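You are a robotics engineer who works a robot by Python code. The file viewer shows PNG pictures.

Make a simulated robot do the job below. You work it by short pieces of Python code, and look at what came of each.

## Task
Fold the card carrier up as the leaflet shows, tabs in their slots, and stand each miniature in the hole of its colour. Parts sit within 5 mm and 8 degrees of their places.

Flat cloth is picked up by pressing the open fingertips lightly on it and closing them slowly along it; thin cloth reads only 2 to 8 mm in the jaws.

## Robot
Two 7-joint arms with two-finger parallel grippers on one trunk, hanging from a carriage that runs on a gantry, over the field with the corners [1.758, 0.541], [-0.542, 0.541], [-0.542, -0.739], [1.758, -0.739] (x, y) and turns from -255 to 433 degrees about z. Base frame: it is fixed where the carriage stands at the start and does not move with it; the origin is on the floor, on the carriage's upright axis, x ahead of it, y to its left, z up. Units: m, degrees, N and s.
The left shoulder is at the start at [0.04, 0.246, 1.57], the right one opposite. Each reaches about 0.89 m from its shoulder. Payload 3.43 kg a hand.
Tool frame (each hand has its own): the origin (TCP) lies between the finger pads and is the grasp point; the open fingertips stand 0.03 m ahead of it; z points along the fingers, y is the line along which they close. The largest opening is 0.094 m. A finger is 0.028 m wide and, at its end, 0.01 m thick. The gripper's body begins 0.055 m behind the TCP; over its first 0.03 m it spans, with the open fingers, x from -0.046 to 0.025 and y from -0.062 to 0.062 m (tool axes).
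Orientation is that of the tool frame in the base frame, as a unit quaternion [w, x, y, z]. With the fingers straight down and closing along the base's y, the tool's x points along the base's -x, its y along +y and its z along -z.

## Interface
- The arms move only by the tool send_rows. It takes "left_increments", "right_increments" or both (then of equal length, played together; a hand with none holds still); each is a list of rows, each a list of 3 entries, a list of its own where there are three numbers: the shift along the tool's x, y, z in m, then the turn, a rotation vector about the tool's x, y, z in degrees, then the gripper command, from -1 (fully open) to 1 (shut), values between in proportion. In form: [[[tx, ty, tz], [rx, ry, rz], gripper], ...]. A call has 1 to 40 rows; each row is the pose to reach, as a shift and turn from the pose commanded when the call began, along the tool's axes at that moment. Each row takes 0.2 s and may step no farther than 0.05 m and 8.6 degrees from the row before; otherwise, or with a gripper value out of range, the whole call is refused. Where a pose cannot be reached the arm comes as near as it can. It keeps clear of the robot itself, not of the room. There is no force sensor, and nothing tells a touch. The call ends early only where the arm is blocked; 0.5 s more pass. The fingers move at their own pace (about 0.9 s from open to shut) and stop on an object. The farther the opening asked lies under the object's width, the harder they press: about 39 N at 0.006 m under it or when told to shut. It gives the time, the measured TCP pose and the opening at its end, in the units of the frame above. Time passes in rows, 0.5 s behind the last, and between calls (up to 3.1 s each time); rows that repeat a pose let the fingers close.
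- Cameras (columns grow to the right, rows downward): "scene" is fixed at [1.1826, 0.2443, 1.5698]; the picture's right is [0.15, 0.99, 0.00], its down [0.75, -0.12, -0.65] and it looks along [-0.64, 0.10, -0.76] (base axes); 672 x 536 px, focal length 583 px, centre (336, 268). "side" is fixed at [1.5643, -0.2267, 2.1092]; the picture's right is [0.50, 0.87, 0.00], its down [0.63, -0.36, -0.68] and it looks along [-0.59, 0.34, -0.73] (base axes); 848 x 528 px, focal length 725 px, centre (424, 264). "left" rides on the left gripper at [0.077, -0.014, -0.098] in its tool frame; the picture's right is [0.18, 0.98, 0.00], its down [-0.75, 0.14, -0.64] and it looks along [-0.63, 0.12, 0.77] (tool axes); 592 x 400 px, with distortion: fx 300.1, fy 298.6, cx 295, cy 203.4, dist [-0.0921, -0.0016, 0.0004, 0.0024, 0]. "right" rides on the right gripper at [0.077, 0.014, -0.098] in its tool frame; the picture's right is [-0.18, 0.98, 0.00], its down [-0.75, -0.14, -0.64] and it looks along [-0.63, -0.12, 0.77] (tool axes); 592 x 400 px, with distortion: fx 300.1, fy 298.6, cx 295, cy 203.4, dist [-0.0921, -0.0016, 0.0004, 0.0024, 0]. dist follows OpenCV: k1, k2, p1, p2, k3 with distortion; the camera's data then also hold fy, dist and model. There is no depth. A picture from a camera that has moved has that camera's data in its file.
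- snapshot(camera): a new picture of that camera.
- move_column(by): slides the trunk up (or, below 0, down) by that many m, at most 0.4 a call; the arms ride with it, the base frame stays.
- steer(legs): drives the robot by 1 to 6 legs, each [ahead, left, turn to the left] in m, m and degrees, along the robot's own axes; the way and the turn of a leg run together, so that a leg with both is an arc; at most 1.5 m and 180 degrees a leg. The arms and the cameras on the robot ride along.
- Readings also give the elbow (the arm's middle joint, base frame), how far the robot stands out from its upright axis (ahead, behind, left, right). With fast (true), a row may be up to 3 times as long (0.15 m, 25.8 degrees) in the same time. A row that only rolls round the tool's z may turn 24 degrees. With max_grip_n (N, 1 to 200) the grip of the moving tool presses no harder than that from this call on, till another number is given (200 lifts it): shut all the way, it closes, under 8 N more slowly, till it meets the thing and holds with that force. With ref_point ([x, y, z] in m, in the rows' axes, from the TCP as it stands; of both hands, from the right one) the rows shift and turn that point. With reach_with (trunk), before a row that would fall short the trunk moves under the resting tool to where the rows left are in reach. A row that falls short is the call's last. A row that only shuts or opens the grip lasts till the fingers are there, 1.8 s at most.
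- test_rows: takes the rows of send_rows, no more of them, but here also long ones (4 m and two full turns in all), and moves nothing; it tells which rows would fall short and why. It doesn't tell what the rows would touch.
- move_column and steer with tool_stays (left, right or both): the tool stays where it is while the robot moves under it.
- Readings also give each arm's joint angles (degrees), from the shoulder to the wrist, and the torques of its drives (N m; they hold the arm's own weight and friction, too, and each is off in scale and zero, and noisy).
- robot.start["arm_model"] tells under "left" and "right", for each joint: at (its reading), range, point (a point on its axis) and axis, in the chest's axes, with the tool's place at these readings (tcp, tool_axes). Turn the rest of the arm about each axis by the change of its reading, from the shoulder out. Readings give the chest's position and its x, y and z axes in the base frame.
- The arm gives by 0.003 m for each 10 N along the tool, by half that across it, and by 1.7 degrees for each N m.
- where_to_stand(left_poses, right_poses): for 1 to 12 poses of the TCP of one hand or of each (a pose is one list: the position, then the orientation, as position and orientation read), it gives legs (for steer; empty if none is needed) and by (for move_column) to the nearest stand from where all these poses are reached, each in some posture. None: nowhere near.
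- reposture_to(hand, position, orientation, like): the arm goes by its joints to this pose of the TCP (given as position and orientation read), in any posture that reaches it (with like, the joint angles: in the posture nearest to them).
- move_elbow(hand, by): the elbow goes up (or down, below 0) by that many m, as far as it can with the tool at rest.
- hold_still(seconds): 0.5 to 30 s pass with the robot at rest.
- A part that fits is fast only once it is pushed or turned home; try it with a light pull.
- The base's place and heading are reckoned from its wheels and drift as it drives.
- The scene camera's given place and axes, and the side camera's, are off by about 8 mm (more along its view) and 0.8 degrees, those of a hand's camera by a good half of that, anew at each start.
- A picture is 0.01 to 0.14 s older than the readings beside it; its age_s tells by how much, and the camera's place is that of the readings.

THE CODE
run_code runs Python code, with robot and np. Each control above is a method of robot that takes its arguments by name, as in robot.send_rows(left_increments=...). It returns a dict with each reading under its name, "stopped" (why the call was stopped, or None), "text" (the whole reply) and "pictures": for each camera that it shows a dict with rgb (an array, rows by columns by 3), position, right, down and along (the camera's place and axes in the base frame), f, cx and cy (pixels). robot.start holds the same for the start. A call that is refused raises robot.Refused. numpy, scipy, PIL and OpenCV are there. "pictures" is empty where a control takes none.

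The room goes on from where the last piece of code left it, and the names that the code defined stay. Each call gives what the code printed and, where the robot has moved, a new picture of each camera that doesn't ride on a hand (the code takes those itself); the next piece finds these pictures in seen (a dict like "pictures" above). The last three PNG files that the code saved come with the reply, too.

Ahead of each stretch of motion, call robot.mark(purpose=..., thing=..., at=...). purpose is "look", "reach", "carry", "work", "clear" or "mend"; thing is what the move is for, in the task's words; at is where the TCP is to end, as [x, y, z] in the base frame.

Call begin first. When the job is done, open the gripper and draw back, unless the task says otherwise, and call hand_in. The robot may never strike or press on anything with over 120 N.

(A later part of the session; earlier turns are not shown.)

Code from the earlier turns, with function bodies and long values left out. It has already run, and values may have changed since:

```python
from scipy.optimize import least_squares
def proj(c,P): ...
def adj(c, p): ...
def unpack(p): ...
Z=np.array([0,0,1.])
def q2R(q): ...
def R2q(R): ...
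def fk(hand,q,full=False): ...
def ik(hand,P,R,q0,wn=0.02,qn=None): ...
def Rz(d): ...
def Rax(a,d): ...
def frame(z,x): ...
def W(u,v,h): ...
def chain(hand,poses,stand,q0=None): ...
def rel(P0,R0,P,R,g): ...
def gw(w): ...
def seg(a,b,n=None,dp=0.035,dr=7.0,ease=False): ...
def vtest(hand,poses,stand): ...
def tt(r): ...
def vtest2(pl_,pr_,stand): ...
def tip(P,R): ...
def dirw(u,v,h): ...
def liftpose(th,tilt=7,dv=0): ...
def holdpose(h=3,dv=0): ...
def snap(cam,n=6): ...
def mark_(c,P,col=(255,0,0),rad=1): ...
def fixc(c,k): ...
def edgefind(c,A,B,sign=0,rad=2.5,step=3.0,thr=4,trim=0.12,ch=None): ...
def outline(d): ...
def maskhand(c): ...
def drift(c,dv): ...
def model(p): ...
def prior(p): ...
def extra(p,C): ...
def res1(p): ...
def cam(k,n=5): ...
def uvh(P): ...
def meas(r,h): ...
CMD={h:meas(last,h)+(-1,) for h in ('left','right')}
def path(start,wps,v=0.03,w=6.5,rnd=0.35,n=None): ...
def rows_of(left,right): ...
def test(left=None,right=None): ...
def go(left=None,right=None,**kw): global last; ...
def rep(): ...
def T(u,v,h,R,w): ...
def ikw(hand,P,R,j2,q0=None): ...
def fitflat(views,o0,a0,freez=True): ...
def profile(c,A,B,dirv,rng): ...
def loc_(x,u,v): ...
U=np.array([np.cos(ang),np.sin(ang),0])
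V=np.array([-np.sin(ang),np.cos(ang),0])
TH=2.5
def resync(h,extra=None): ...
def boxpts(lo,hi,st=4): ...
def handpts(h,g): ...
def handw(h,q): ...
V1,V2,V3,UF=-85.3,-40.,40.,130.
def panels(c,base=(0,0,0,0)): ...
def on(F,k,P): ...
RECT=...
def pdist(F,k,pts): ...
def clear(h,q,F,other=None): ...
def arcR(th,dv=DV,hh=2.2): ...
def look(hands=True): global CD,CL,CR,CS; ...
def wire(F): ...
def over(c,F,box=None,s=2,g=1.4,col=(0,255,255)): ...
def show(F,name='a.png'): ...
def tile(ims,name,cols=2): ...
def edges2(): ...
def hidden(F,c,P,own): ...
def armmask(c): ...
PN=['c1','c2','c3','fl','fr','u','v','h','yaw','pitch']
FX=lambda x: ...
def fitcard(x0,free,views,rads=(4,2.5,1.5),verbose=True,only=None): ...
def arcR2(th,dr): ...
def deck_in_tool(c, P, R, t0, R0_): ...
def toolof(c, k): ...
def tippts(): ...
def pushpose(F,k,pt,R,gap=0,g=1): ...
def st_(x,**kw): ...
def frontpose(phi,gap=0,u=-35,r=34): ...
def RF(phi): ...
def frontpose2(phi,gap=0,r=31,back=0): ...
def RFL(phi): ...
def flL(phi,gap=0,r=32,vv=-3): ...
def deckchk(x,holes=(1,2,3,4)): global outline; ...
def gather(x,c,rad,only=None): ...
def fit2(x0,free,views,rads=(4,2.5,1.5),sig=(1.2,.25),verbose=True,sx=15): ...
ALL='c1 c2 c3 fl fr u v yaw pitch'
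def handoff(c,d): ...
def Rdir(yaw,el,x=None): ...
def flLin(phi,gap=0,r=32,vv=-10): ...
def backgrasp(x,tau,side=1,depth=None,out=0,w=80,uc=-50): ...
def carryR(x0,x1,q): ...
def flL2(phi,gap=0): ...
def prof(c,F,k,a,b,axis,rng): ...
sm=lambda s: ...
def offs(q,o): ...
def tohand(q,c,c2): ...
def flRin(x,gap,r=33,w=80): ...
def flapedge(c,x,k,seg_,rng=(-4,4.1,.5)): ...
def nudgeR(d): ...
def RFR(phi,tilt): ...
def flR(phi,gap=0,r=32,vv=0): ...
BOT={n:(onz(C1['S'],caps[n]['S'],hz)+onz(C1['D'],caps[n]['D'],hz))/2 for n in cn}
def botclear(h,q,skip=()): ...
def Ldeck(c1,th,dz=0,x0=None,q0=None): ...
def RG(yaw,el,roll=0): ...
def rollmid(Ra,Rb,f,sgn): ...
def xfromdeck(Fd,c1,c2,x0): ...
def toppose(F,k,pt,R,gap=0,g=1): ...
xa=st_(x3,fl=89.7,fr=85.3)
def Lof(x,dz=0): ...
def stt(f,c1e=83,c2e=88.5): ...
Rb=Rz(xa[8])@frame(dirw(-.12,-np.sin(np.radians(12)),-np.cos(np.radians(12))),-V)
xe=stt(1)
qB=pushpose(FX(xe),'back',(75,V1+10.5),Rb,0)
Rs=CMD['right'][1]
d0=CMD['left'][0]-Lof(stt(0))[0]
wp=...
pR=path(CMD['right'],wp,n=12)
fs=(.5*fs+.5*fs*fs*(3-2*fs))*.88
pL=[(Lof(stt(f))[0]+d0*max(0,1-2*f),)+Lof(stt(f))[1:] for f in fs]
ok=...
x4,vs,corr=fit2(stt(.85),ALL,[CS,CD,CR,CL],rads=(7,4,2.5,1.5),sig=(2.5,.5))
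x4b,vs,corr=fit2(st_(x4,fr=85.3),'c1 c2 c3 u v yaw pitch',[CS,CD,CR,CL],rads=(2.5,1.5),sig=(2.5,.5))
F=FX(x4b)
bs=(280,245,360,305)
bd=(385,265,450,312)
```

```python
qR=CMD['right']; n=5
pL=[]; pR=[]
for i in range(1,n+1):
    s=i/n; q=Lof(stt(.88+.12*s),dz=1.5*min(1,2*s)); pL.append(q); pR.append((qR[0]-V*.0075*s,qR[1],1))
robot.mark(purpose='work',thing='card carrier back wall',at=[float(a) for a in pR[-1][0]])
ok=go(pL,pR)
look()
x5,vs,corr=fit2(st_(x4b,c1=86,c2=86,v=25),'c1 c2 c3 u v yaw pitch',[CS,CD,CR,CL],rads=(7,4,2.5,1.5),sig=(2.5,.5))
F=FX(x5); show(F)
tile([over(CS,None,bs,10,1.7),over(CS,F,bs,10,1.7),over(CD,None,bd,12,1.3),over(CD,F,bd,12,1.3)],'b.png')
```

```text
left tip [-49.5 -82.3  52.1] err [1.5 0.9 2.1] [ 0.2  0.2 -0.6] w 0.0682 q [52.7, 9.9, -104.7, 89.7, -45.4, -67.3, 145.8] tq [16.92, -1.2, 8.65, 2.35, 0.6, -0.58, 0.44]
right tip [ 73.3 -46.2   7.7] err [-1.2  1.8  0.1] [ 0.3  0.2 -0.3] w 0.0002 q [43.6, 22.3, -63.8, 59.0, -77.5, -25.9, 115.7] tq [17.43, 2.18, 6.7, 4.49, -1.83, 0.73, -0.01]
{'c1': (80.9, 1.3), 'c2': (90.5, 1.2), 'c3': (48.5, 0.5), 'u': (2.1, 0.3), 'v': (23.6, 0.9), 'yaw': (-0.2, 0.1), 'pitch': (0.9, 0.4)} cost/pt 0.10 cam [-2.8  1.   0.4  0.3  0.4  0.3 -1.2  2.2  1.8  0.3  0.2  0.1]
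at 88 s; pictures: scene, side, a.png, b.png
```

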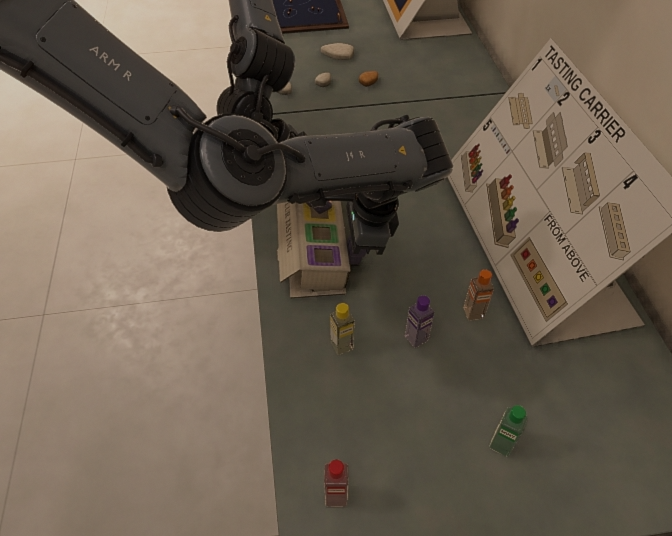

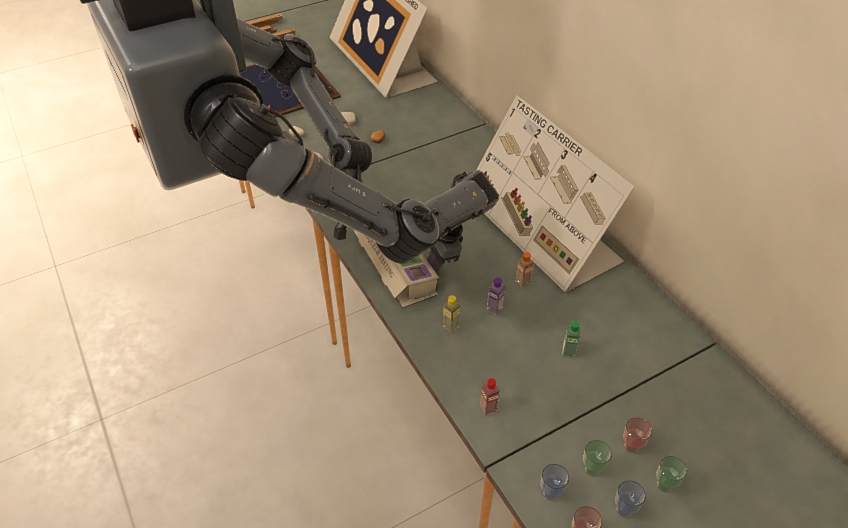

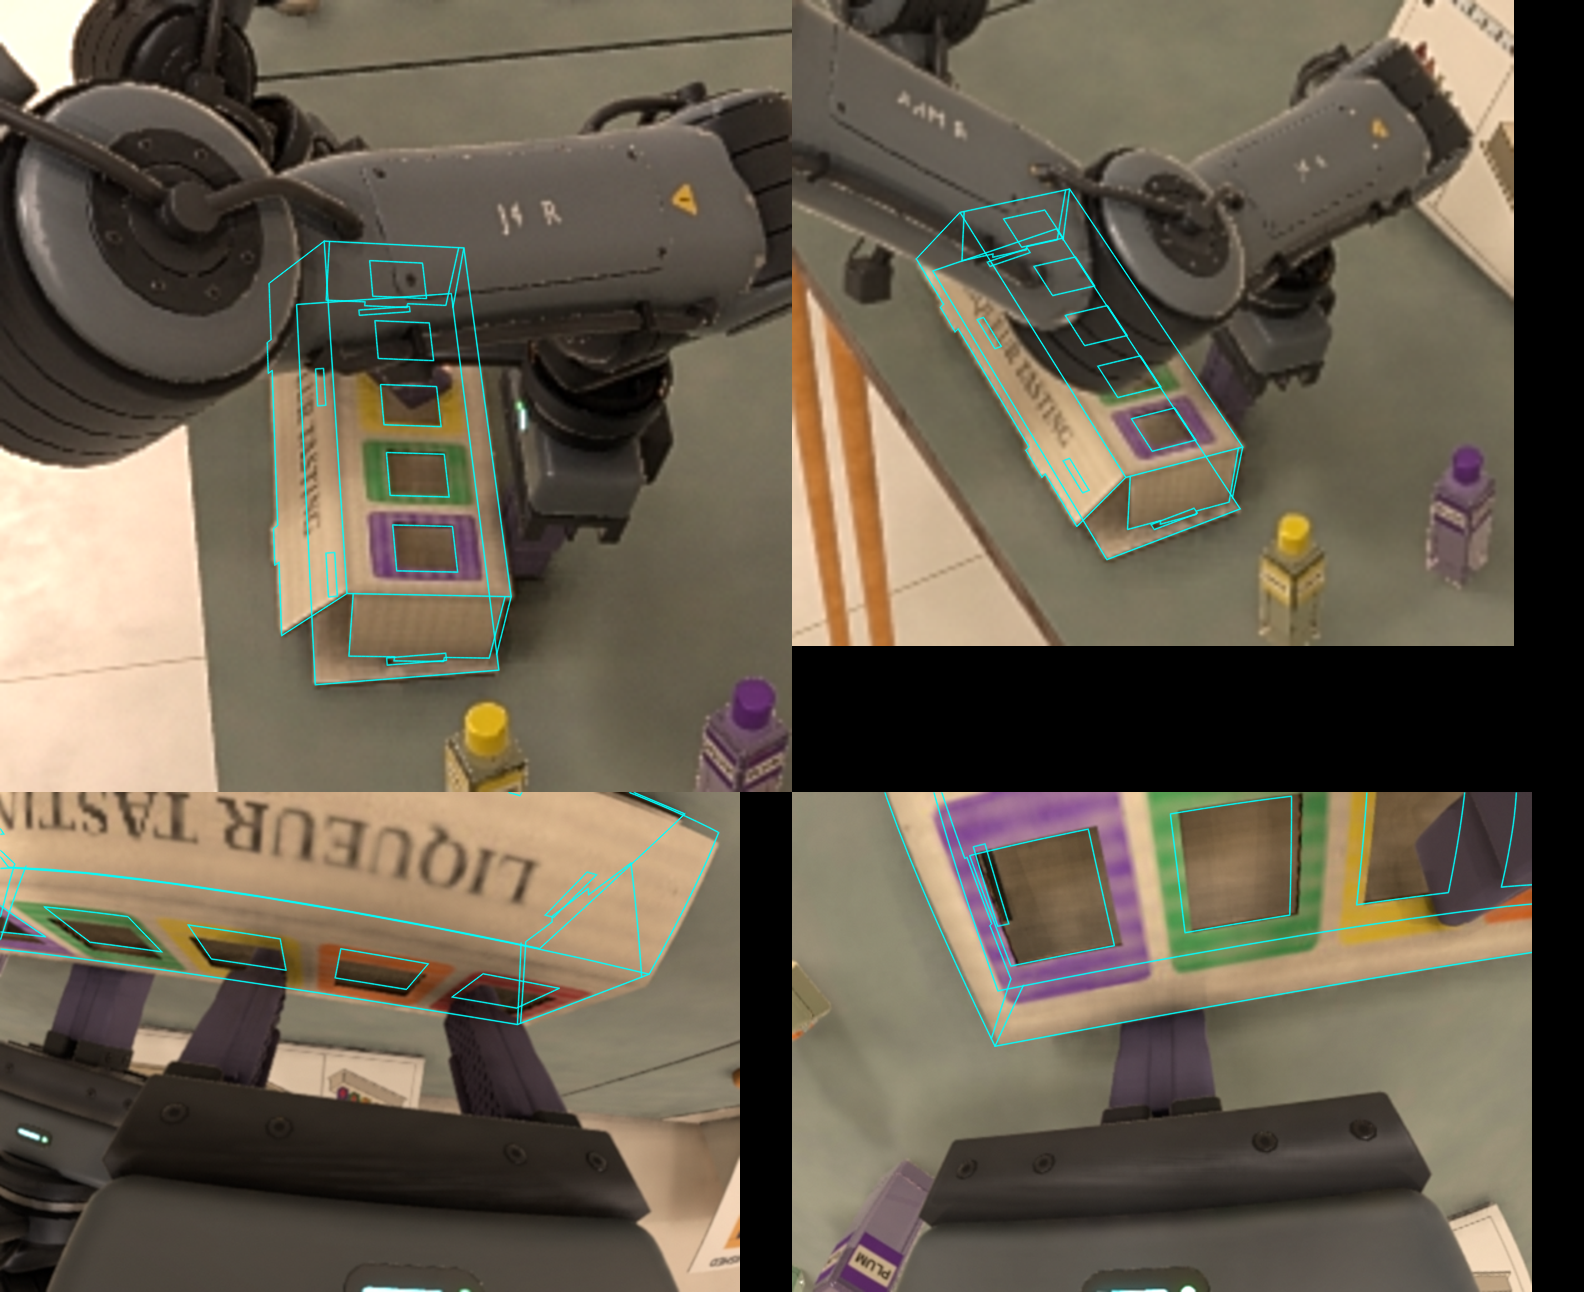

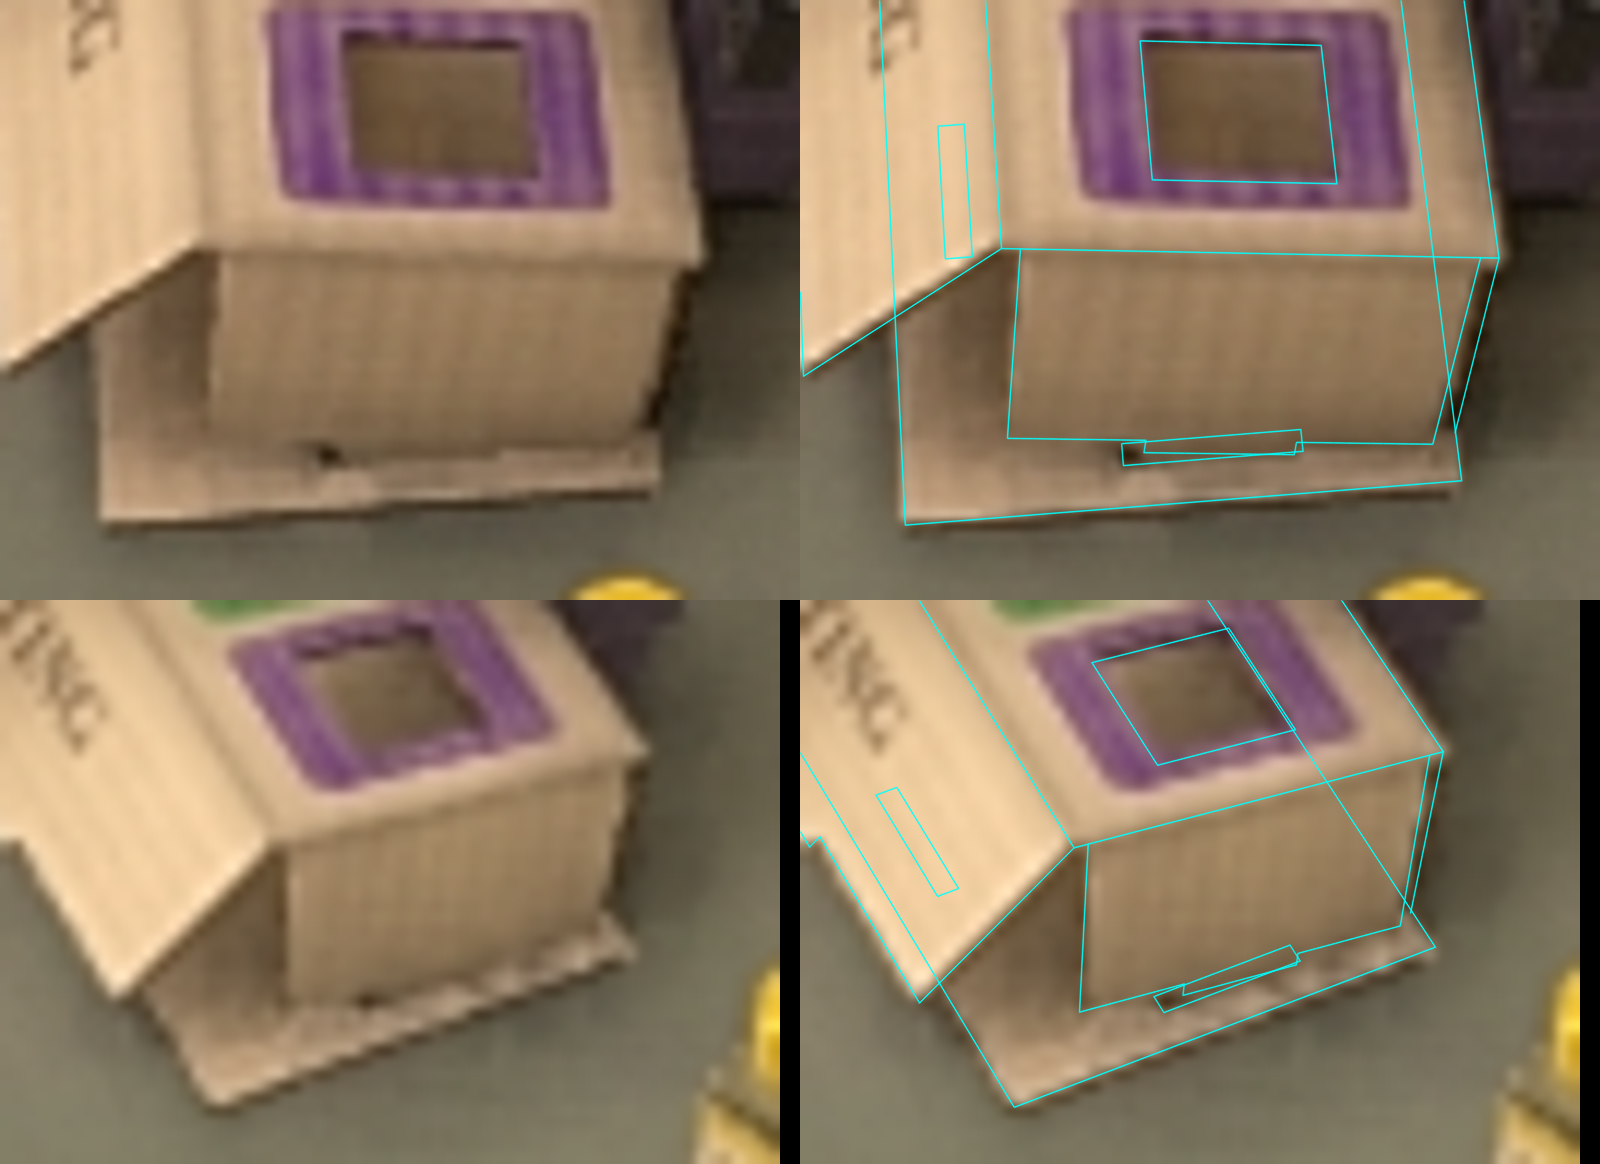

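```python
x5c=st_(x5,c1=81.8,c2=90,c3=50,pitch=0.4,u=1.2)
x6p=st_(x5c,c1=86.3,yaw=.3)
QL1=CMD['left']
qL=carryR(x5c,st_(x5c,c1=86.3),QL1)
F6=FX(st_(x6p,fr=90))
for yaw,el,roll in [(30,42,180),(25,35,180),(35,30,180),(45,30,160),(30,35,165),(20,40,180),(20,30,165)]:
  for vv,r in [(-12,22),(-20,24),(-12,28)]:
    q=pushpose(F6,'fr',(UF+r,vv),RG(yaw,el,roll),0)
    print(yaw,el,roll,vv,r,uvh(q[0]+q[1][:,2]*.03),clear('right',q,F6,('left',qL)),botclear('right',q))
```

```text
30 42 180 -12 22 [145.1 -90.8  16.6] {'base': (4.4, 64.8), 'back': (22.5, 85.7), 'deck': (4.7, 35.1), 'front': (20.2, 34.9), 'fr': (-1.1, 36.6), 'table': 7.2, 'hand': 116.2} {'yellow': 16}
30 42 180 -20 24 [145.1 -82.9  14.1] {'base': (1.9, 60.3), 'back': (15.6, 78.5), 'deck': (5.6, 28.7), 'front': (24.1, 28.5), 'fr': (-1.1, 31.1), 'table': 4.8, 'hand': 116.4} {'yellow': 12}
30 42 180 -12 28 [145.1 -91.1  10.6] {'base': (-0.6, 59.4), 'back': (22.5, 83.5), 'deck': (7.2, 30.9), 'front': (20.0, 30.6), 'fr': (-1.1, 32.8), 'table': 1.2, 'hand': 116.2} {'yellow': 16}
25 35 180 -12 22 [145.4 -92.5  17.4] {'base': (6.5, 72.0), 'back': (23.2, 82.4), 'deck': (2.0, 34.4), 'front': (16.6, 34.5), 'fr': (-1.0, 35.6), 'table': 9.4, 'hand': 106.5} {'yellow': 19}
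25 35 180 -20 24 [145.3 -84.6  14.9] {'base': (4.0, 68.3), 'back': (16.0, 75.1), 'deck': (2.6, 29.4), 'front': (19.9, 29.3), 'fr': (-1.0, 31.7), 'table': 6.9, 'hand': 106.8} {'yellow': 16}
25 35 180 -12 28 [145.4 -92.9  11.4] {'base': (0.6, 66.3), 'back': (23.2, 79.6), 'deck': (3.7, 30.3), 'front': (16.5, 30.3), 'fr': (-1.0, 31.2), 'table': 3.4, 'hand': 106.6} {'yellow': 19}
35 30 180 -12 22 [146.4 -91.3  18.4] {'base': (9.1, 78.7), 'back': (21.7, 78.3), 'deck': (2.8, 40.3), 'front': (23.7, 40.2), 'fr': (-1.1, 42.4), 'table': 11.4, 'hand': 112.7} {'yellow': 11}
35 30 180 -20 24 [146.4 -83.5  16. ] {'base': (6.8, 75.2), 'back': (15.1, 71.7), 'deck': (3.5, 34.9), 'fr': (-1.1, 37.0), 'table': 9.0, 'hand': 112.9} {'yellow': 7}
35 30 180 -12 28 [146.4 -91.7  12.5] {'base': (4.0, 73.0), 'back': (21.7, 75.0), 'deck': (4.7, 35.2), 'front': (23.5, 35.2), 'fr': (-1.1, 37.3), 'table': 5.5, 'hand': 112.7} {'yellow': 11}
45 30 160 -12 22 [147.2 -84.7  20.8] {'base': (14.3, 79.2), 'back': (14.1, 74.3), 'deck': (5.9, 43.8), 'fr': (-1.2, 45.6), 'table': 12.5, 'hand': 130.2} {'yellow': 0}
45 30 160 -20 24 [147.2 -76.8  18.3] {'base': (12.1, 75.6), 'back': (9.4, 69.1), 'deck': (6.6, 38.9), 'fr': (-1.2, 40.8), 'table': 10.0, 'hand': 130.9} {'yellow': 0}
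45 30 160 -12 28 [147.2 -85.   14.8] {'base': (9.1, 74.0), 'back': (14.1, 70.3), 'deck': (8.2, 38.8), 'fr': (-1.2, 40.6), 'table': 6.5, 'hand': 130.6} {'yellow': 0}
30 35 165 -12 22 [147.2 -88.4  19.2] {'base': (9.5, 70.2), 'back': (19.8, 80.5), 'deck': (3.7, 37.2), 'front': (24.5, 37.0), 'fr': (-1.1, 39.4), 'table': 9.9, 'hand': 115.0} {'yellow': 12}
30 35 165 -20 24 [147.2 -80.5  16.7] {'base': (7.7, 65.3), 'back': (13.8, 73.9), 'deck': (4.4, 31.2), 'fr': (-1.1, 33.5), 'table': 7.5, 'hand': 115.2} {'yellow': 6}
30 35 165 -12 28 [147.2 -88.8  13.2] {'base': (5.1, 64.8), 'back': (19.8, 77.4), 'deck': (5.7, 32.4), 'front': (23.4, 32.3), 'fr': (-1.1, 34.7), 'table': 3.9, 'hand': 115.1} {'yellow': 12}
20 40 180 -12 22 [144.6 -92.2  16.8] {'base': (5.0, 65.8), 'back': (23.4, 85.5), 'deck': (1.6, 30.0), 'front': (12.9, 29.9), 'fr': (-1.0, 31.7), 'table': 7.8, 'hand': 103.9} {'yellow': 24}
20 40 180 -20 24 [144.6 -84.4  14.3] {'base': (2.4, 61.8), 'back': (15.8, 77.8), 'deck': (2.3, 25.5), 'front': (15.5, 25.5), 'fr': (-1.0, 26.6), 'table': 5.3, 'hand': 104.3} {'yellow': 20}
20 40 180 -12 28 [144.6 -92.6  10.8] {'base': (-1.0, 60.1), 'back': (23.4, 83.1), 'deck': (3.3, 26.0), 'front': (12.7, 25.9), 'fr': (-1.0, 27.5), 'table': 1.8, 'hand': 104.0} {'yellow': 24}
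20 30 165 -12 22 [147.3 -90.9  19.1] {'base': (9.2, 75.0), 'back': (21.8, 78.7), 'deck': (0.4, 36.2), 'front': (19.2, 36.1), 'fr': (-1.2, 37.2), 'table': 11.1, 'hand': 101.2} {'yellow': 22}
20 30 165 -20 24 [147.2 -83.   16.7] {'base': (7.1, 70.8), 'back': (15.1, 71.7), 'deck': (0.8, 30.4), 'front': (23.1, 30.2), 'fr': (-1.2, 32.8), 'table': 8.6, 'hand': 101.7} {'yellow': 17}
20 30 165 -12 28 [147.3 -91.2  13.1] {'base': (4.4, 69.3), 'back': (21.8, 75.3), 'deck': (1.6, 31.2), 'front': (18.3, 31.0), 'fr': (-1.2, 32.3), 'table': 5.1, 'hand': 101.5} {'yellow': 22}
at 88 s; pictures: none, as the robot has not moved
```

```python
def RH(out,fwd,az):
    """lean out (+u) and toward the robot; az: way of the camera, 0 toward robot, 90 toward +u"""
    z=dirw(-np.tan(np.radians(out)),np.tan(np.radians(fwd)),-1)
    return frame(z,dirw(np.sin(np.radians(az)),-np.cos(np.radians(az)),0))
for out,fwd,az in [(18,35,0),(18,40,0),(18,35,-15),(15,30,45),(15,30,60),(12,25,90),(12,35,90),(15,35,75),(15,35,30),(12,25,-90),(15,35,-45)]:
  for vv,r in [(-10,26)]:
    q=pushpose(F6,'fr',(UF+r,vv),RH(out,fwd,az),0); q2=(q[0]+U*.008,)+q[1:]
    print(out,fwd,az,uvh(q[0]+q[1][:,2]*.03),'cam',uvh(q[0]+q[1]@np.array([.077,.014,-.098])).round(0),clear('right',q,F6,('left',qL)),botclear('right',q2))
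print(uvh(BOT['yellow']))
```

```text
18 35 0 [143.4 -79.3  24.3] cam [ 150. -214.   89.] {'base': (13.0, 77.9), 'back': (9.0, 76.9), 'deck': (3.9, 34.6), 'front': (21.9, 34.7), 'fr': (-0.9, 35.8), 'table': 13.9, 'hand': 106.9} {'yellow': 9}
18 40 0 [143.7 -79.3  25.4] cam [ 146. -219.   79.] {'base': (13.1, 73.0), 'back': (10.0, 79.9), 'deck': (3.9, 31.2), 'front': (18.3, 31.5), 'fr': (-1.0, 32.4), 'table': 14.0, 'hand': 105.4} {'yellow': 16}
18 35 -15 [146.1 -80.   23. ] cam [ 134. -209.   98.] {'base': (11.7, 75.5), 'back': (13.8, 77.2), 'deck': (3.5, 36.2), 'fr': (-1.0, 37.5), 'table': 12.6, 'hand': 108.0} {'yellow': 15}
15 30 45 [147.9 -90.   16.4] cam [ 220. -203.   84.] {'base': (8.6, 68.4), 'back': (20.4, 77.9), 'deck': (3.4, 34.5), 'front': (21.8, 34.3), 'fr': (-1.0, 36.7), 'table': 7.4, 'hand': 110.6} {'yellow': 10}
15 30 60 [148.  -86.6  18.7] cam [ 236. -185.   90.] {'base': (11.7, 68.2), 'back': (16.4, 76.0), 'deck': (4.6, 34.8), 'front': (23.0, 34.6), 'fr': (-1.0, 37.1), 'table': 9.5, 'hand': 117.4} {'yellow': 4}
12 25 90 [145.8 -88.1  19.5] cam [ 246. -148.  114.] {'base': (12.9, 74.9), 'back': (19.3, 73.2), 'deck': (3.9, 36.7), 'front': (18.5, 37.1), 'fr': (-0.4, 37.6), 'table': 12.9, 'hand': 114.1} {'yellow': 29}
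12 35 90 [145.8 -87.6  20. ] cam [ 244. -164.  104.] {'base': (11.7, 63.6), 'back': (20.0, 79.6), 'deck': (3.4, 29.4), 'front': (11.7, 29.4), 'fr': (-0.4, 31.1), 'table': 12.3, 'hand': 112.5} {'yellow': 33}
15 35 75 [147.  -84.9  20.9] cam [ 245. -173.   93.] {'base': (13.0, 64.0), 'back': (15.9, 78.7), 'deck': (6.4, 32.1), 'front': (17.1, 32.4), 'fr': (-0.9, 33.3), 'table': 11.5, 'hand': 115.0} {'yellow': 17}
15 35 30 [146.6 -93.   14.2] cam [ 198. -223.   70.] {'base': (2.9, 64.8), 'back': (24.2, 82.8), 'deck': (2.8, 30.8), 'front': (15.8, 30.8), 'fr': (-1.0, 32.0), 'table': 4.8, 'hand': 104.6} {'yellow': 18}
12 25 -90 [145.8 -88.1  19.5] cam [  94. -135.  153.] {'base': (12.9, 74.9), 'back': (19.3, 73.2), 'deck': (3.9, 36.7), 'front': (18.5, 37.1), 'fr': (-0.4, 37.6), 'table': 12.9, 'hand': 60.3} {'yellow': 17}
15 35 -45 [148.2 -85.8  19.2] cam [ 107. -195.  114.] {'base': (7.9, 66.0), 'back': (22.0, 80.0), 'deck': (2.8, 34.5), 'front': (22.1, 34.5), 'fr': (-1.0, 35.7), 'table': 10.7, 'hand': 74.0} {'yellow': 23}
[241.8 -79.2 100. ]
at 88 s; pictures: none, as the robot has not moved
```

```python
RG3=RH(12,33,90)
def qF(gap,F=F6,vv=-11,r=32): return pushpose(F,'fr',(UF+r,vv),RG3,gap)
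qs=CMD['right']; Rs=qs[1]
qG=qF(8)
wp=[(qs[0]+dirw(3,7,5)/1000,Rs,1),T(125,-35,38,rollmid(Rs,RG3,.35,0)[0],0),T(160,-52,42,rollmid(Rs,RG3,.7,0)[0],0),T(158,-80,24,rollmid(Rs,RG3,.97,0)[0],0),qG]
pR=path(qs,wp,v=.03,w=7.5); n=len(pR); print(n)
pL=[carryR(x5c,st_(x5c,c1=81.8+4.5*min(1,(i+1)/3)),QL1) for i in range(n)]
for i in range(n): print(i,uvh(pR[i][0]+pR[i][1][:,2]*.03).round(0),clear('right',pR[i],FX(st_(x5c,c1=81.8+4.5*min(1,(i+1)/3))),('left',pL[i])),botclear('right',pR[i]))
print(test(pL,pR))
for j2 in (20,40,60): print(ikw('right',qG[0],qG[1],j2))
```

```text
16
0 [ 78. -43.  12.] {'base': (11.7, 90.0), 'back': (2.2, 46.3), 'deck': (5.1, 45.4), 'table': 7.8, 'hand': 62.6} {}
1 [ 87. -40.  17.] {'base': (17.3, 95.0), 'back': (3.7, 51.4), 'deck': (5.3, 50.6), 'table': 13.8, 'hand': 70.4} {}
2 [ 97. -39.  22.] {'base': (22.4, 99.4), 'back': (3.5, 55.9), 'deck': (4.8, 55.0), 'fr': (19.9, 57.5), 'table': 19.9, 'hand': 78.0} {}
3 [106. -38.  27.] {'back': (3.2, 60.1), 'deck': (3.6, 59.1), 'fr': (17.0, 60.9), 'table': 26.1, 'hand': 84.0} {}
4 [116. -36.  33.] {'back': (4.9, 64.4), 'deck': (5.5, 63.2), 'fr': (14.4, 64.7), 'table': 30.5, 'hand': 93.4} {}
5 [124. -36.  36.] {'back': (4.1, 67.4), 'deck': (5.2, 66.2), 'fr': (9.6, 67.2), 'table': 33.9, 'hand': 99.3} {'yellow': 48}
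6 [132. -38.  38.] {'back': (3.9, 69.0), 'deck': (4.7, 66.7), 'fr': (6.4, 67.6), 'table': 35.7, 'hand': 100.2} {'yellow': 45}
7 [140. -42.  39.] {'back': (7.5, 70.2), 'deck': (8.3, 63.6), 'fr': (9.7, 64.8), 'table': 35.9, 'hand': 101.4} {'yellow': 41}
8 [147. -45.  40.] {'back': (9.1, 72.0), 'deck': (9.9, 60.3), 'fr': (11.7, 61.2), 'table': 35.6, 'hand': 106.7} {'yellow': 36}
9 [154. -49.  41.] {'back': (8.9, 74.2), 'deck': (9.6, 59.8), 'fr': (11.6, 60.5), 'table': 35.5, 'hand': 115.5} {'yellow': 31}
10 [158. -53.  40.] {'back': (10.1, 75.6), 'deck': (10.7, 56.8), 'fr': (10.2, 57.5), 'table': 33.8, 'hand': 124.1} {'yellow': 26}
11 [160. -60.  37.] {'back': (12.5, 76.0), 'deck': (13.4, 49.5), 'fr': (9.9, 50.4), 'table': 30.0, 'hand': 123.7} {'yellow': 23}
12 [159. -67.  32.] {'back': (14.8, 75.5), 'deck': (13.4, 40.8), 'fr': (9.6, 42.5), 'table': 24.9, 'hand': 122.7} {'yellow': 22}
13 [158. -74.  27.] {'base': (22.0, 76.4), 'back': (15.0, 75.3), 'deck': (15.1, 36.3), 'fr': (8.9, 38.4), 'table': 19.4, 'hand': 122.8} {'yellow': 24}
14 [156. -82.  20.] {'base': (14.4, 67.2), 'back': (17.3, 75.9), 'deck': (14.4, 33.8), 'fr': (7.3, 35.7), 'table': 12.9, 'hand': 123.0} {'yellow': 27}
15 [154. -87.  14.] {'base': (7.2, 61.1), 'back': (19.6, 75.0), 'deck': (12.5, 29.7), 'front': (19.6, 29.6), 'fr': (4.4, 31.2), 'table': 6.3, 'hand': 121.3} {'yellow': 30}
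every row is in reach
(array([-23.,  20.,  -9., 105., -15., -42., -55.]), 0.0, array([ 302., -531.,  304.]), array([ 232., -269.,  216.]), array([ 192., -205.,  196.]))
(array([-14.,  40., -31., 105.,  -7., -39., -34.]), 0.0, array([ 393., -468.,  342.]), array([ 244., -256.,  224.]), array([ 192., -205.,  196.]))
(array([ 29.,  57., -91., 105.,   7., -39.,  -2.]), 0.1, array([ 446., -323.,  426.]), array([ 252., -234.,  237.]), array([ 193., -205.,  196.]))
at 88 s; pictures: scene, side
```

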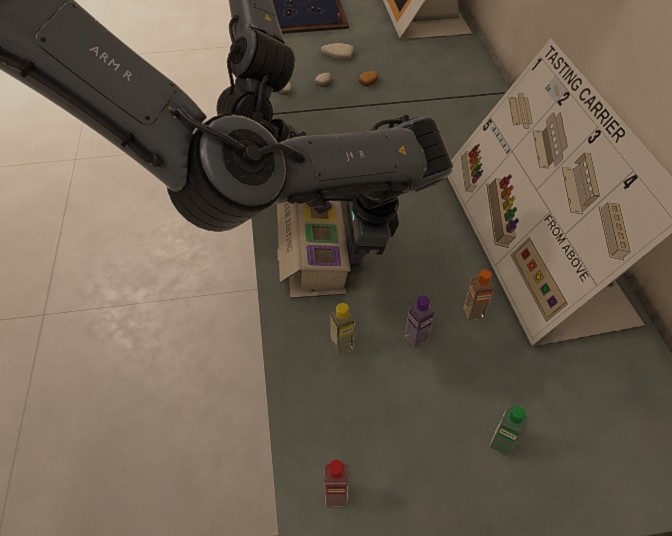

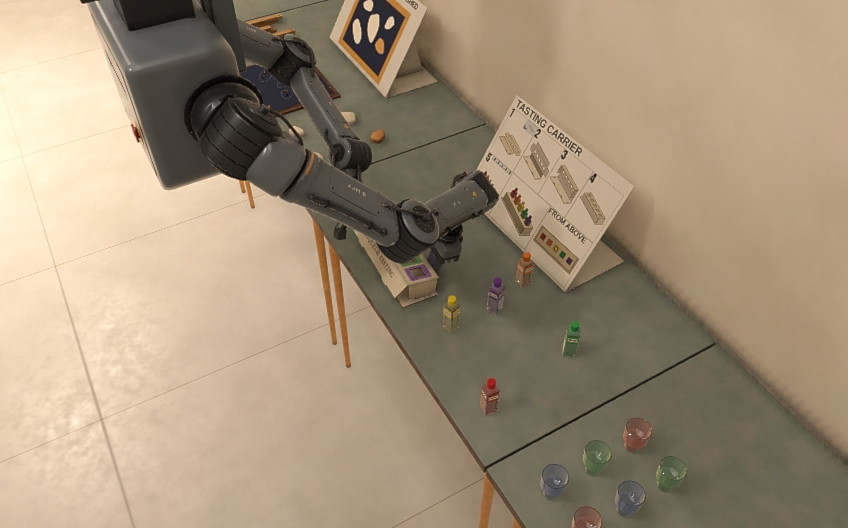

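```python
wp=[(qs[0]+dirw(3,12,5)/1000,Rs,1),T(125,-27,42,rollmid(Rs,RG3,.35,0)[0],0),T(163,-48,45,rollmid(Rs,RG3,.7,0)[0],0),T(161,-80,25,rollmid(Rs,RG3,.97,0)[0],0),qF(9)]
pR=[qs,qs]+path(qs,wp,v=.03,w=7.5); n=len(pR)
pL=[carryR(x5c,st_(x5c,c1=81.8+4.5*min(1,(i+1)/3)),QL1) for i in range(n)]
robot.mark(purpose='work',thing='card carrier deck and right end flap tab',at=[float(a) for a in pR[-1][0]])
ok=go(pL,pR)
look()
x6,vs,corr=fit2(x6p,'c1 c2 c3 fr u v yaw pitch',[CS,CD,CR,CL],rads=(7,4,2.5,1.5),sig=(2.5,.5))
F=FX(x6); show(F)
```

```text
left tip [-52.2 -87.1  50. ] err [-0.9 -0.1  1.8] [0.1 0.4 0.3] w 0.0682 q [53.8, 9.1, -110.1, 90.4, -39.5, -71.3, 146.6] tq [13.58, -2.38, 8.11, 2.39, 0.02, -0.41, 0.1]
right tip [154.5 -87.8  13.9] err [-0.2 -0.8  0. ] [0.1 0.1 0.1] w 0.0002 q [29.7, 57.1, -91.9, 104.6, 7.1, -38.9, -1.5] tq [10.04, 6.9, 6.75, 5.19, 1.73, 0.41, -0.11]
{'c1': (85.9, 9.5), 'c2': (91.8, 9.1), 'c3': (49.3, 0.5), 'fr': (68.6, 2.7), 'u': (-2.6, 0.9), 'v': (25.1, 7.2), 'yaw': (-0.8, 0.3), 'pitch': (-0.1, 0.7)} cost/pt 0.30 cam [ 1.7  0.9  0.3 -0.   0.2 -0.  -1.  -3.   4.1 -0.2  1.5 -0.4]
at 92 s; pictures: scene, side, a.png
```

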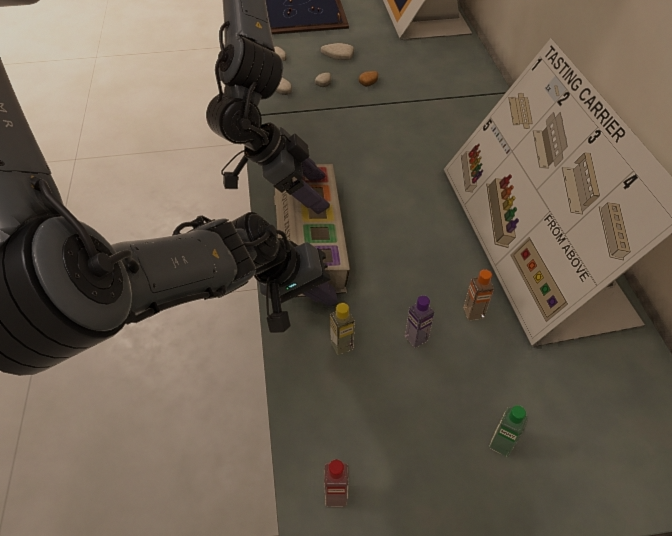

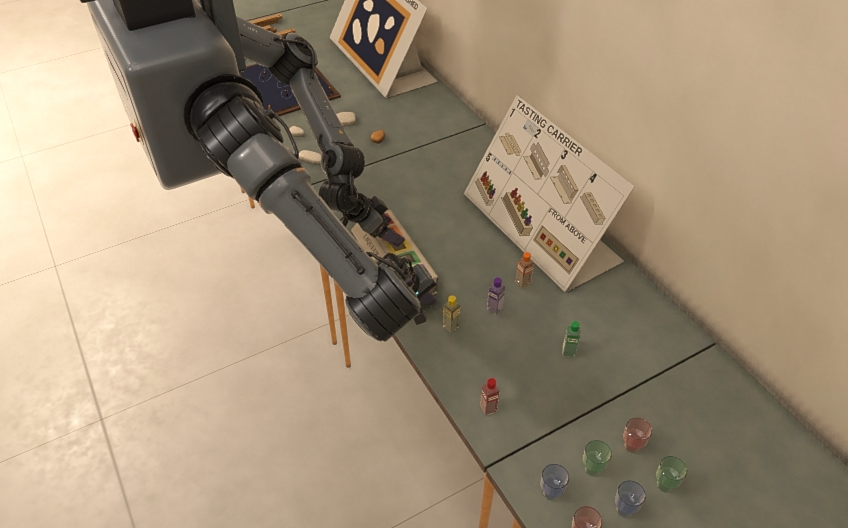

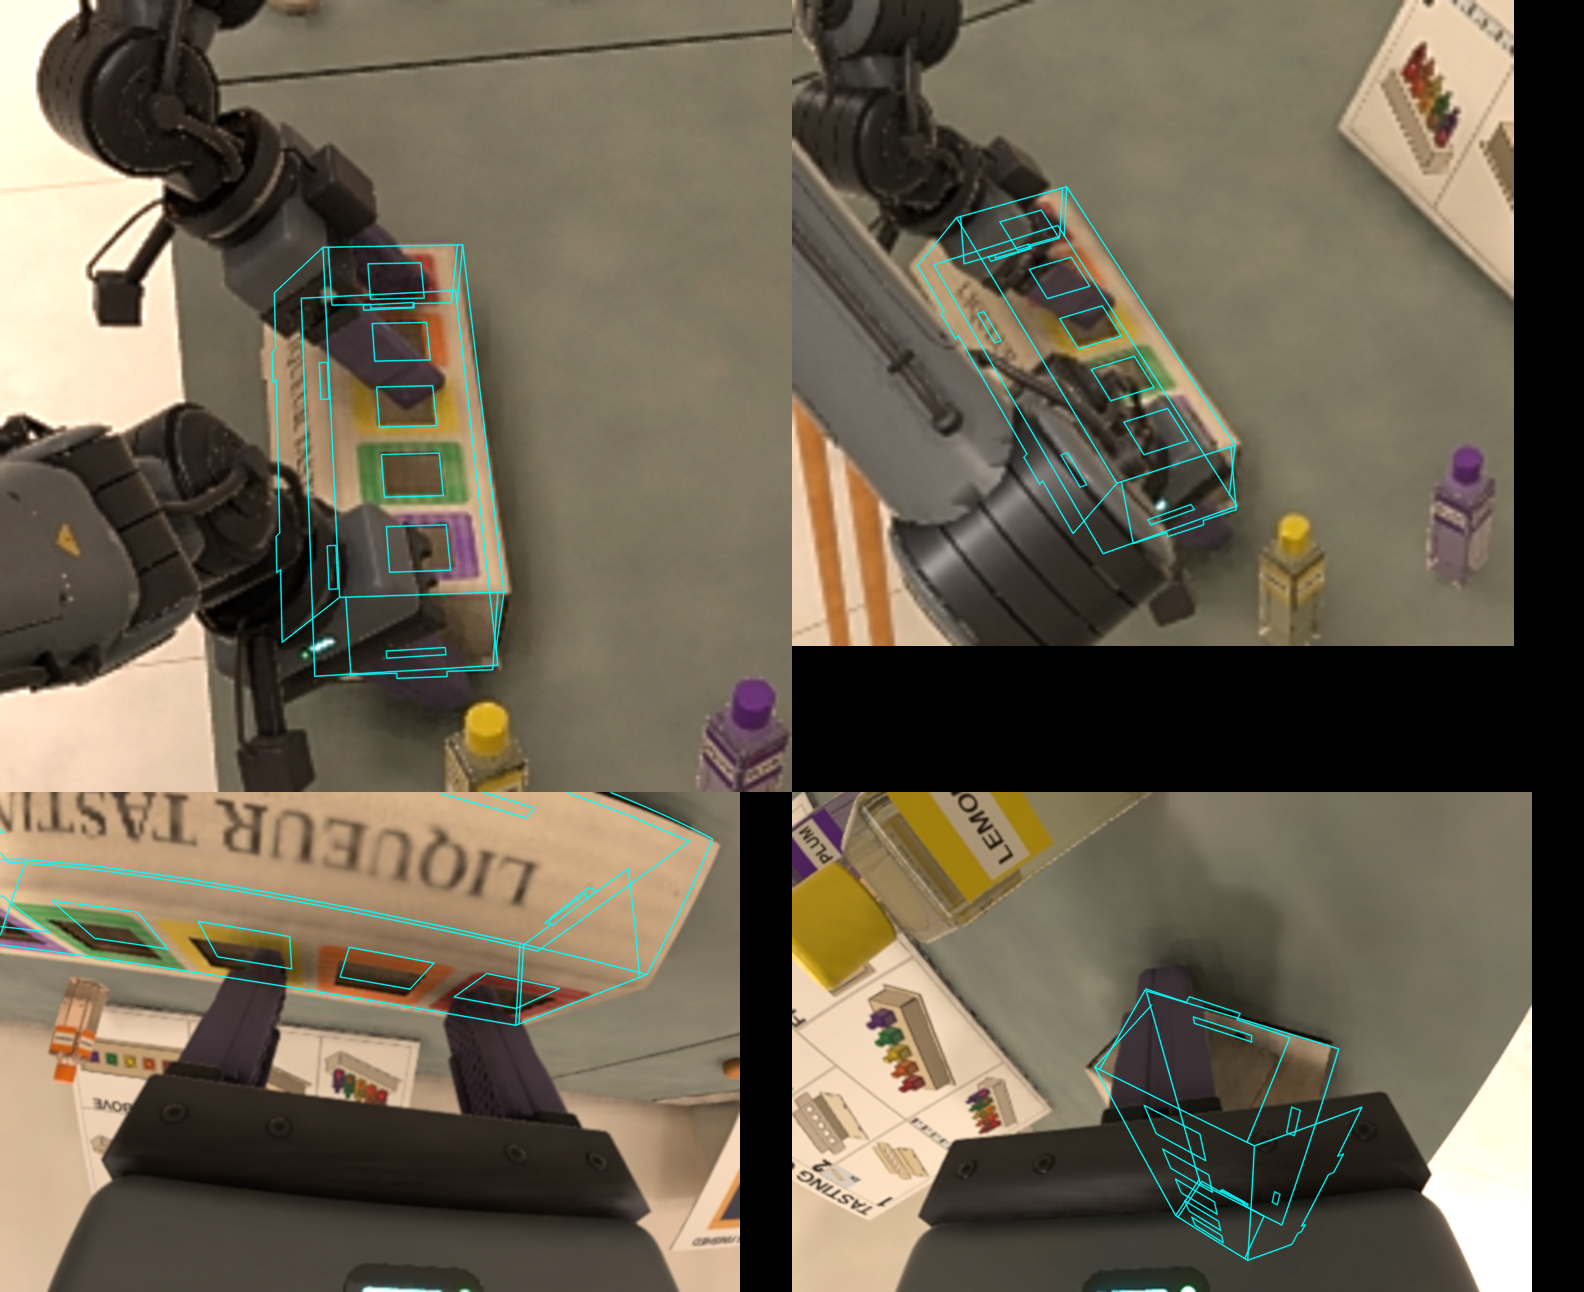

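```python
x6,vs,corr=fit2(st_(x6p,yaw=1.7,v=24,c1=86.5,c2=89,u=0),'c1 c2 c3 u v yaw pitch',[CS,CD,CR],rads=(4,2.5,1.5),sig=(2.5,.5),sx=3)
F=FX(x6)
tile([over(vs[2],None,(220,120,460,270),3.3,2.4),over(vs[2],F,(220,120,460,270),3.3,2.4),over(CS,F,(260,150,370,320),5,1.6),over(CL,F,None,1.35,1.4)],'a.png')
tile([over(vs[2],None,(320,160,440,240),12,3)],'b.png',1)
```

```text
{'c1': (86.8, 1.9), 'c2': (89.8, 1.8), 'c3': (48.1, 1.5), 'u': (-1.7, 0.7), 'v': (24.4, 1.5), 'yaw': (0.6, 0.2), 'pitch': (-0.3, 0.7)} cost/pt 0.11 cam [ 1.7 -0.4 -0.   0.   0.2 -0. ]
at 92 s; pictures: a.png, b.png
```

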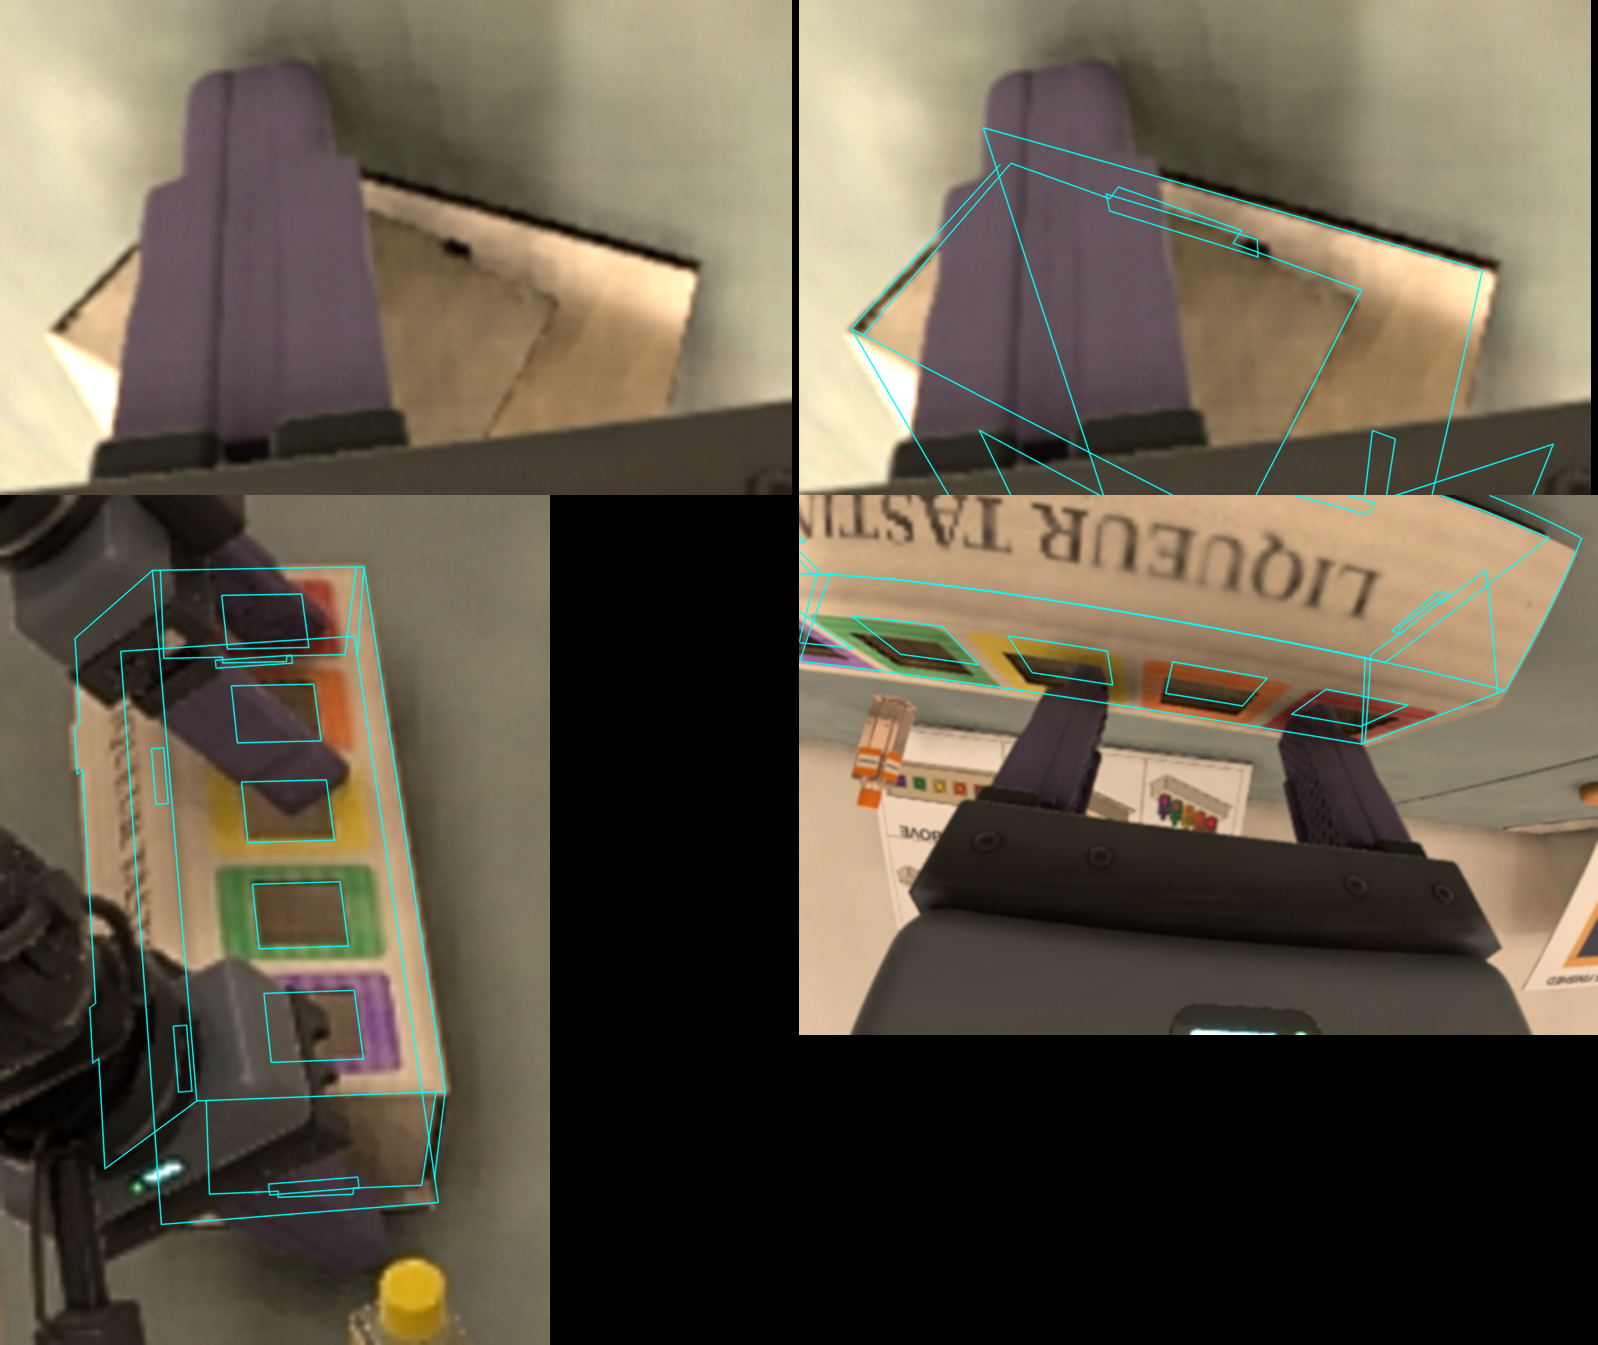

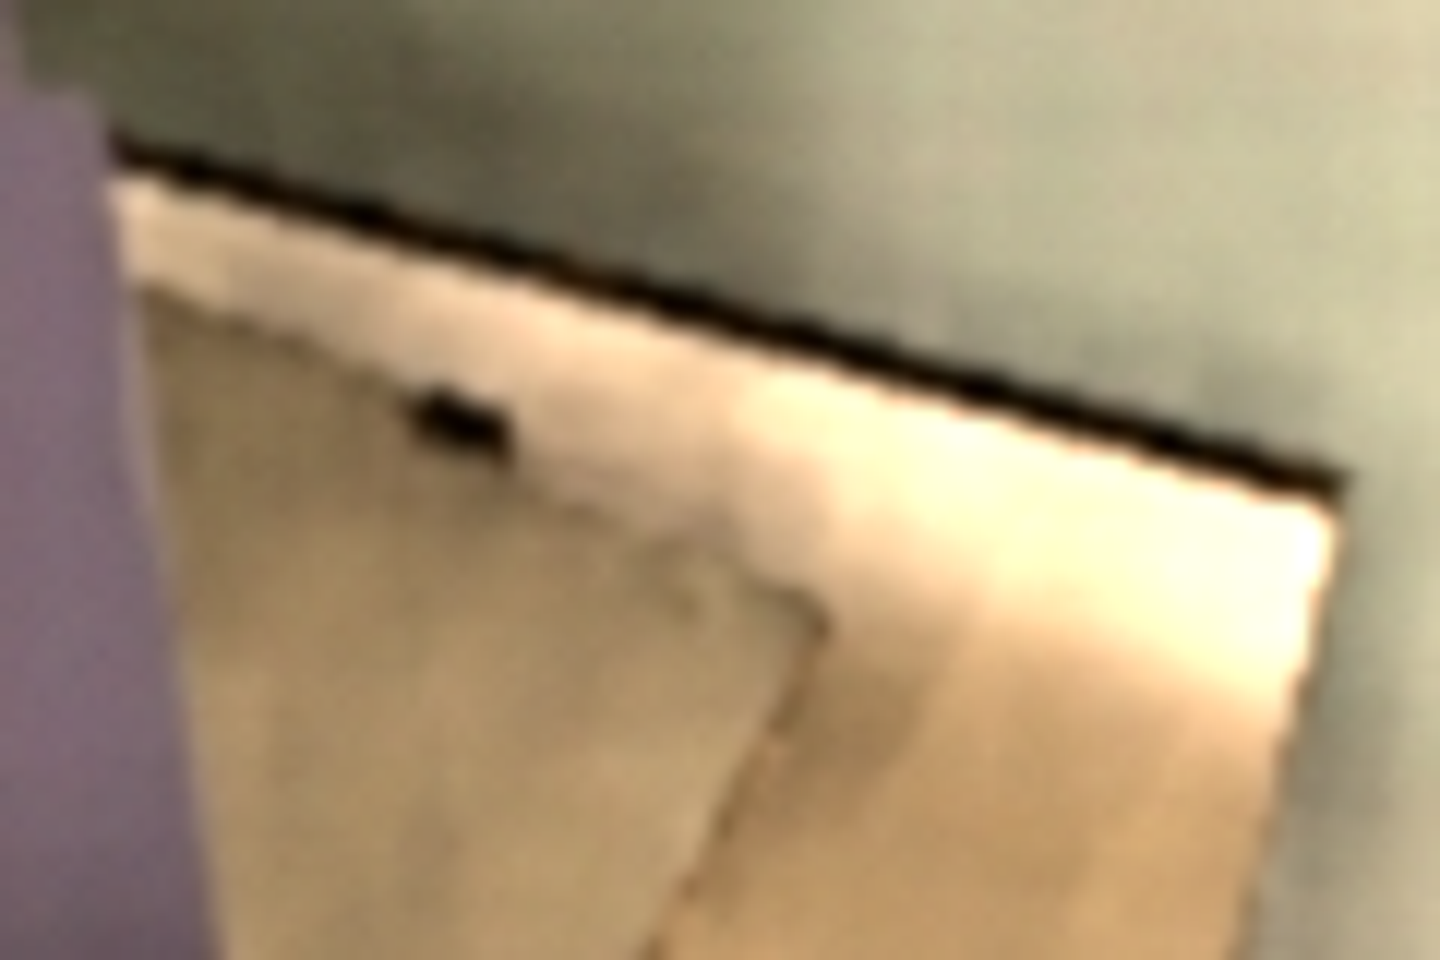

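```python
print(RECT); 
def manfit(c,x0,free,sd,pts,lines,sig=(2,.5),px=.6):
    idx=[PN.index(n) for n in free.split()]; x0=np.array(x0,float)
    def un(y):
        x=x0.copy(); x[idx]=y[:len(idx)]; d=y[len(idx):]; return x,adj(c,np.r_[d[:3]/1000,np.radians(d[3:])])
    def r(y):
        x,cc=un(y); F=FX(x); o=[]
        for k,p,q in pts: o+=list(proj(cc,on(F,k,[p]))[0]-q)
        for k,a,b,q in lines:
            P=np.array(a,float)+np.outer(np.linspace(0,1,41),np.subtract(b,a)); pp=proj(cc,on(F,k,P))
            i=min(np.argmin(np.linalg.norm(pp-q,axis=1)),39); t=pp[i+1]-pp[i]; t/=np.linalg.norm(t); o.append(t[0]*(q[1]-pp[i,1])-t[1]*(q[0]-pp[i,0]))
        return np.r_[np.array(o)/px,(y[:len(idx)]-x0[idx])/sd,y[len(idx):]/([sig[0]]*3+[sig[1]]*3)]
    g=least_squares(r,np.r_[x0[idx],np.zeros(6)]); s=np.sqrt(np.diag(np.linalg.pinv(g.jac.T@g.jac)))
    print({PN[i]:(round(g.x[j],1),round(s[j],1)) for j,i in enumerate(idx)},'cam',g.x[len(idx):].round(1),'res',(g.fun[:-6-len(idx)]*px).round(1))
    return un(g.x)
t2=TH/2
pts=[('base',(141,-177,t2),(431.5,202.9)),('base',(132.45,-140.7,t2),(362.7,195.2)),('fr',(174.1,38,-t2),(387.9,211.3)),('deck',(130+t2,-40-t2,-t2),(234.5,221.5))]
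lines=[('base',(141,-177,t2),(141,-85,t2),(329.6,175.0)),('base',(141,-177,t2),(60,-177,t2),(422.1,239.2)),('fr',(177.1,-12,-t2),(177.1,12,-t2),(331.7,184)),('fr',(177.1,-12,-t2),(177.1,13,-t2),(353,192.3)),('fr',(131,38,-t2),(174,38,-t2),(373.8,239.2))]
x6m,cR=manfit(CR,st_(x6,pitch=0),'c1 c2 fr',[2,2,3],pts,lines,sig=(3,.5))
F=FX(x6m); Pt,Rt=toolof(cR,'right'); print(clear('right',(Pt,Rt,1),F), uvh(Pt)-uvh(CMD['right'][0]))
tile([over(cR,F,(220,120,460,270),6,2.4)],'a.png',1)
```

```text
{'base': (-141, 141, -177, -85.3), 'back': (-130, 130, -85.3, -40.0), 'deck': (-130, 130, -40.0, 40.0), 'front': (-130, 130, 40.0, 86), 'fl': (-176, -130, -37, 37), 'fr': (130, 176, -37, 37)}
{'c1': (79.6, 0.5), 'c2': (94.1, 0.6), 'fr': (84.0, 1.5)} cam [-0.6 -2.1 -4.6  0.1 -0.2  1.2] res [-1.5  0.   0.4 -0.2  2.1  0.2 -0.9 -1.2  1.4  0.5 -0.   0.2  0.3]
{'base': (12.5, 66.8), 'deck': (21.3, 38.1), 'fr': (12.3, 39.7), 'table': 8.6} [5.  0.2 2.5]
at 92 s; pictures: a.png
```

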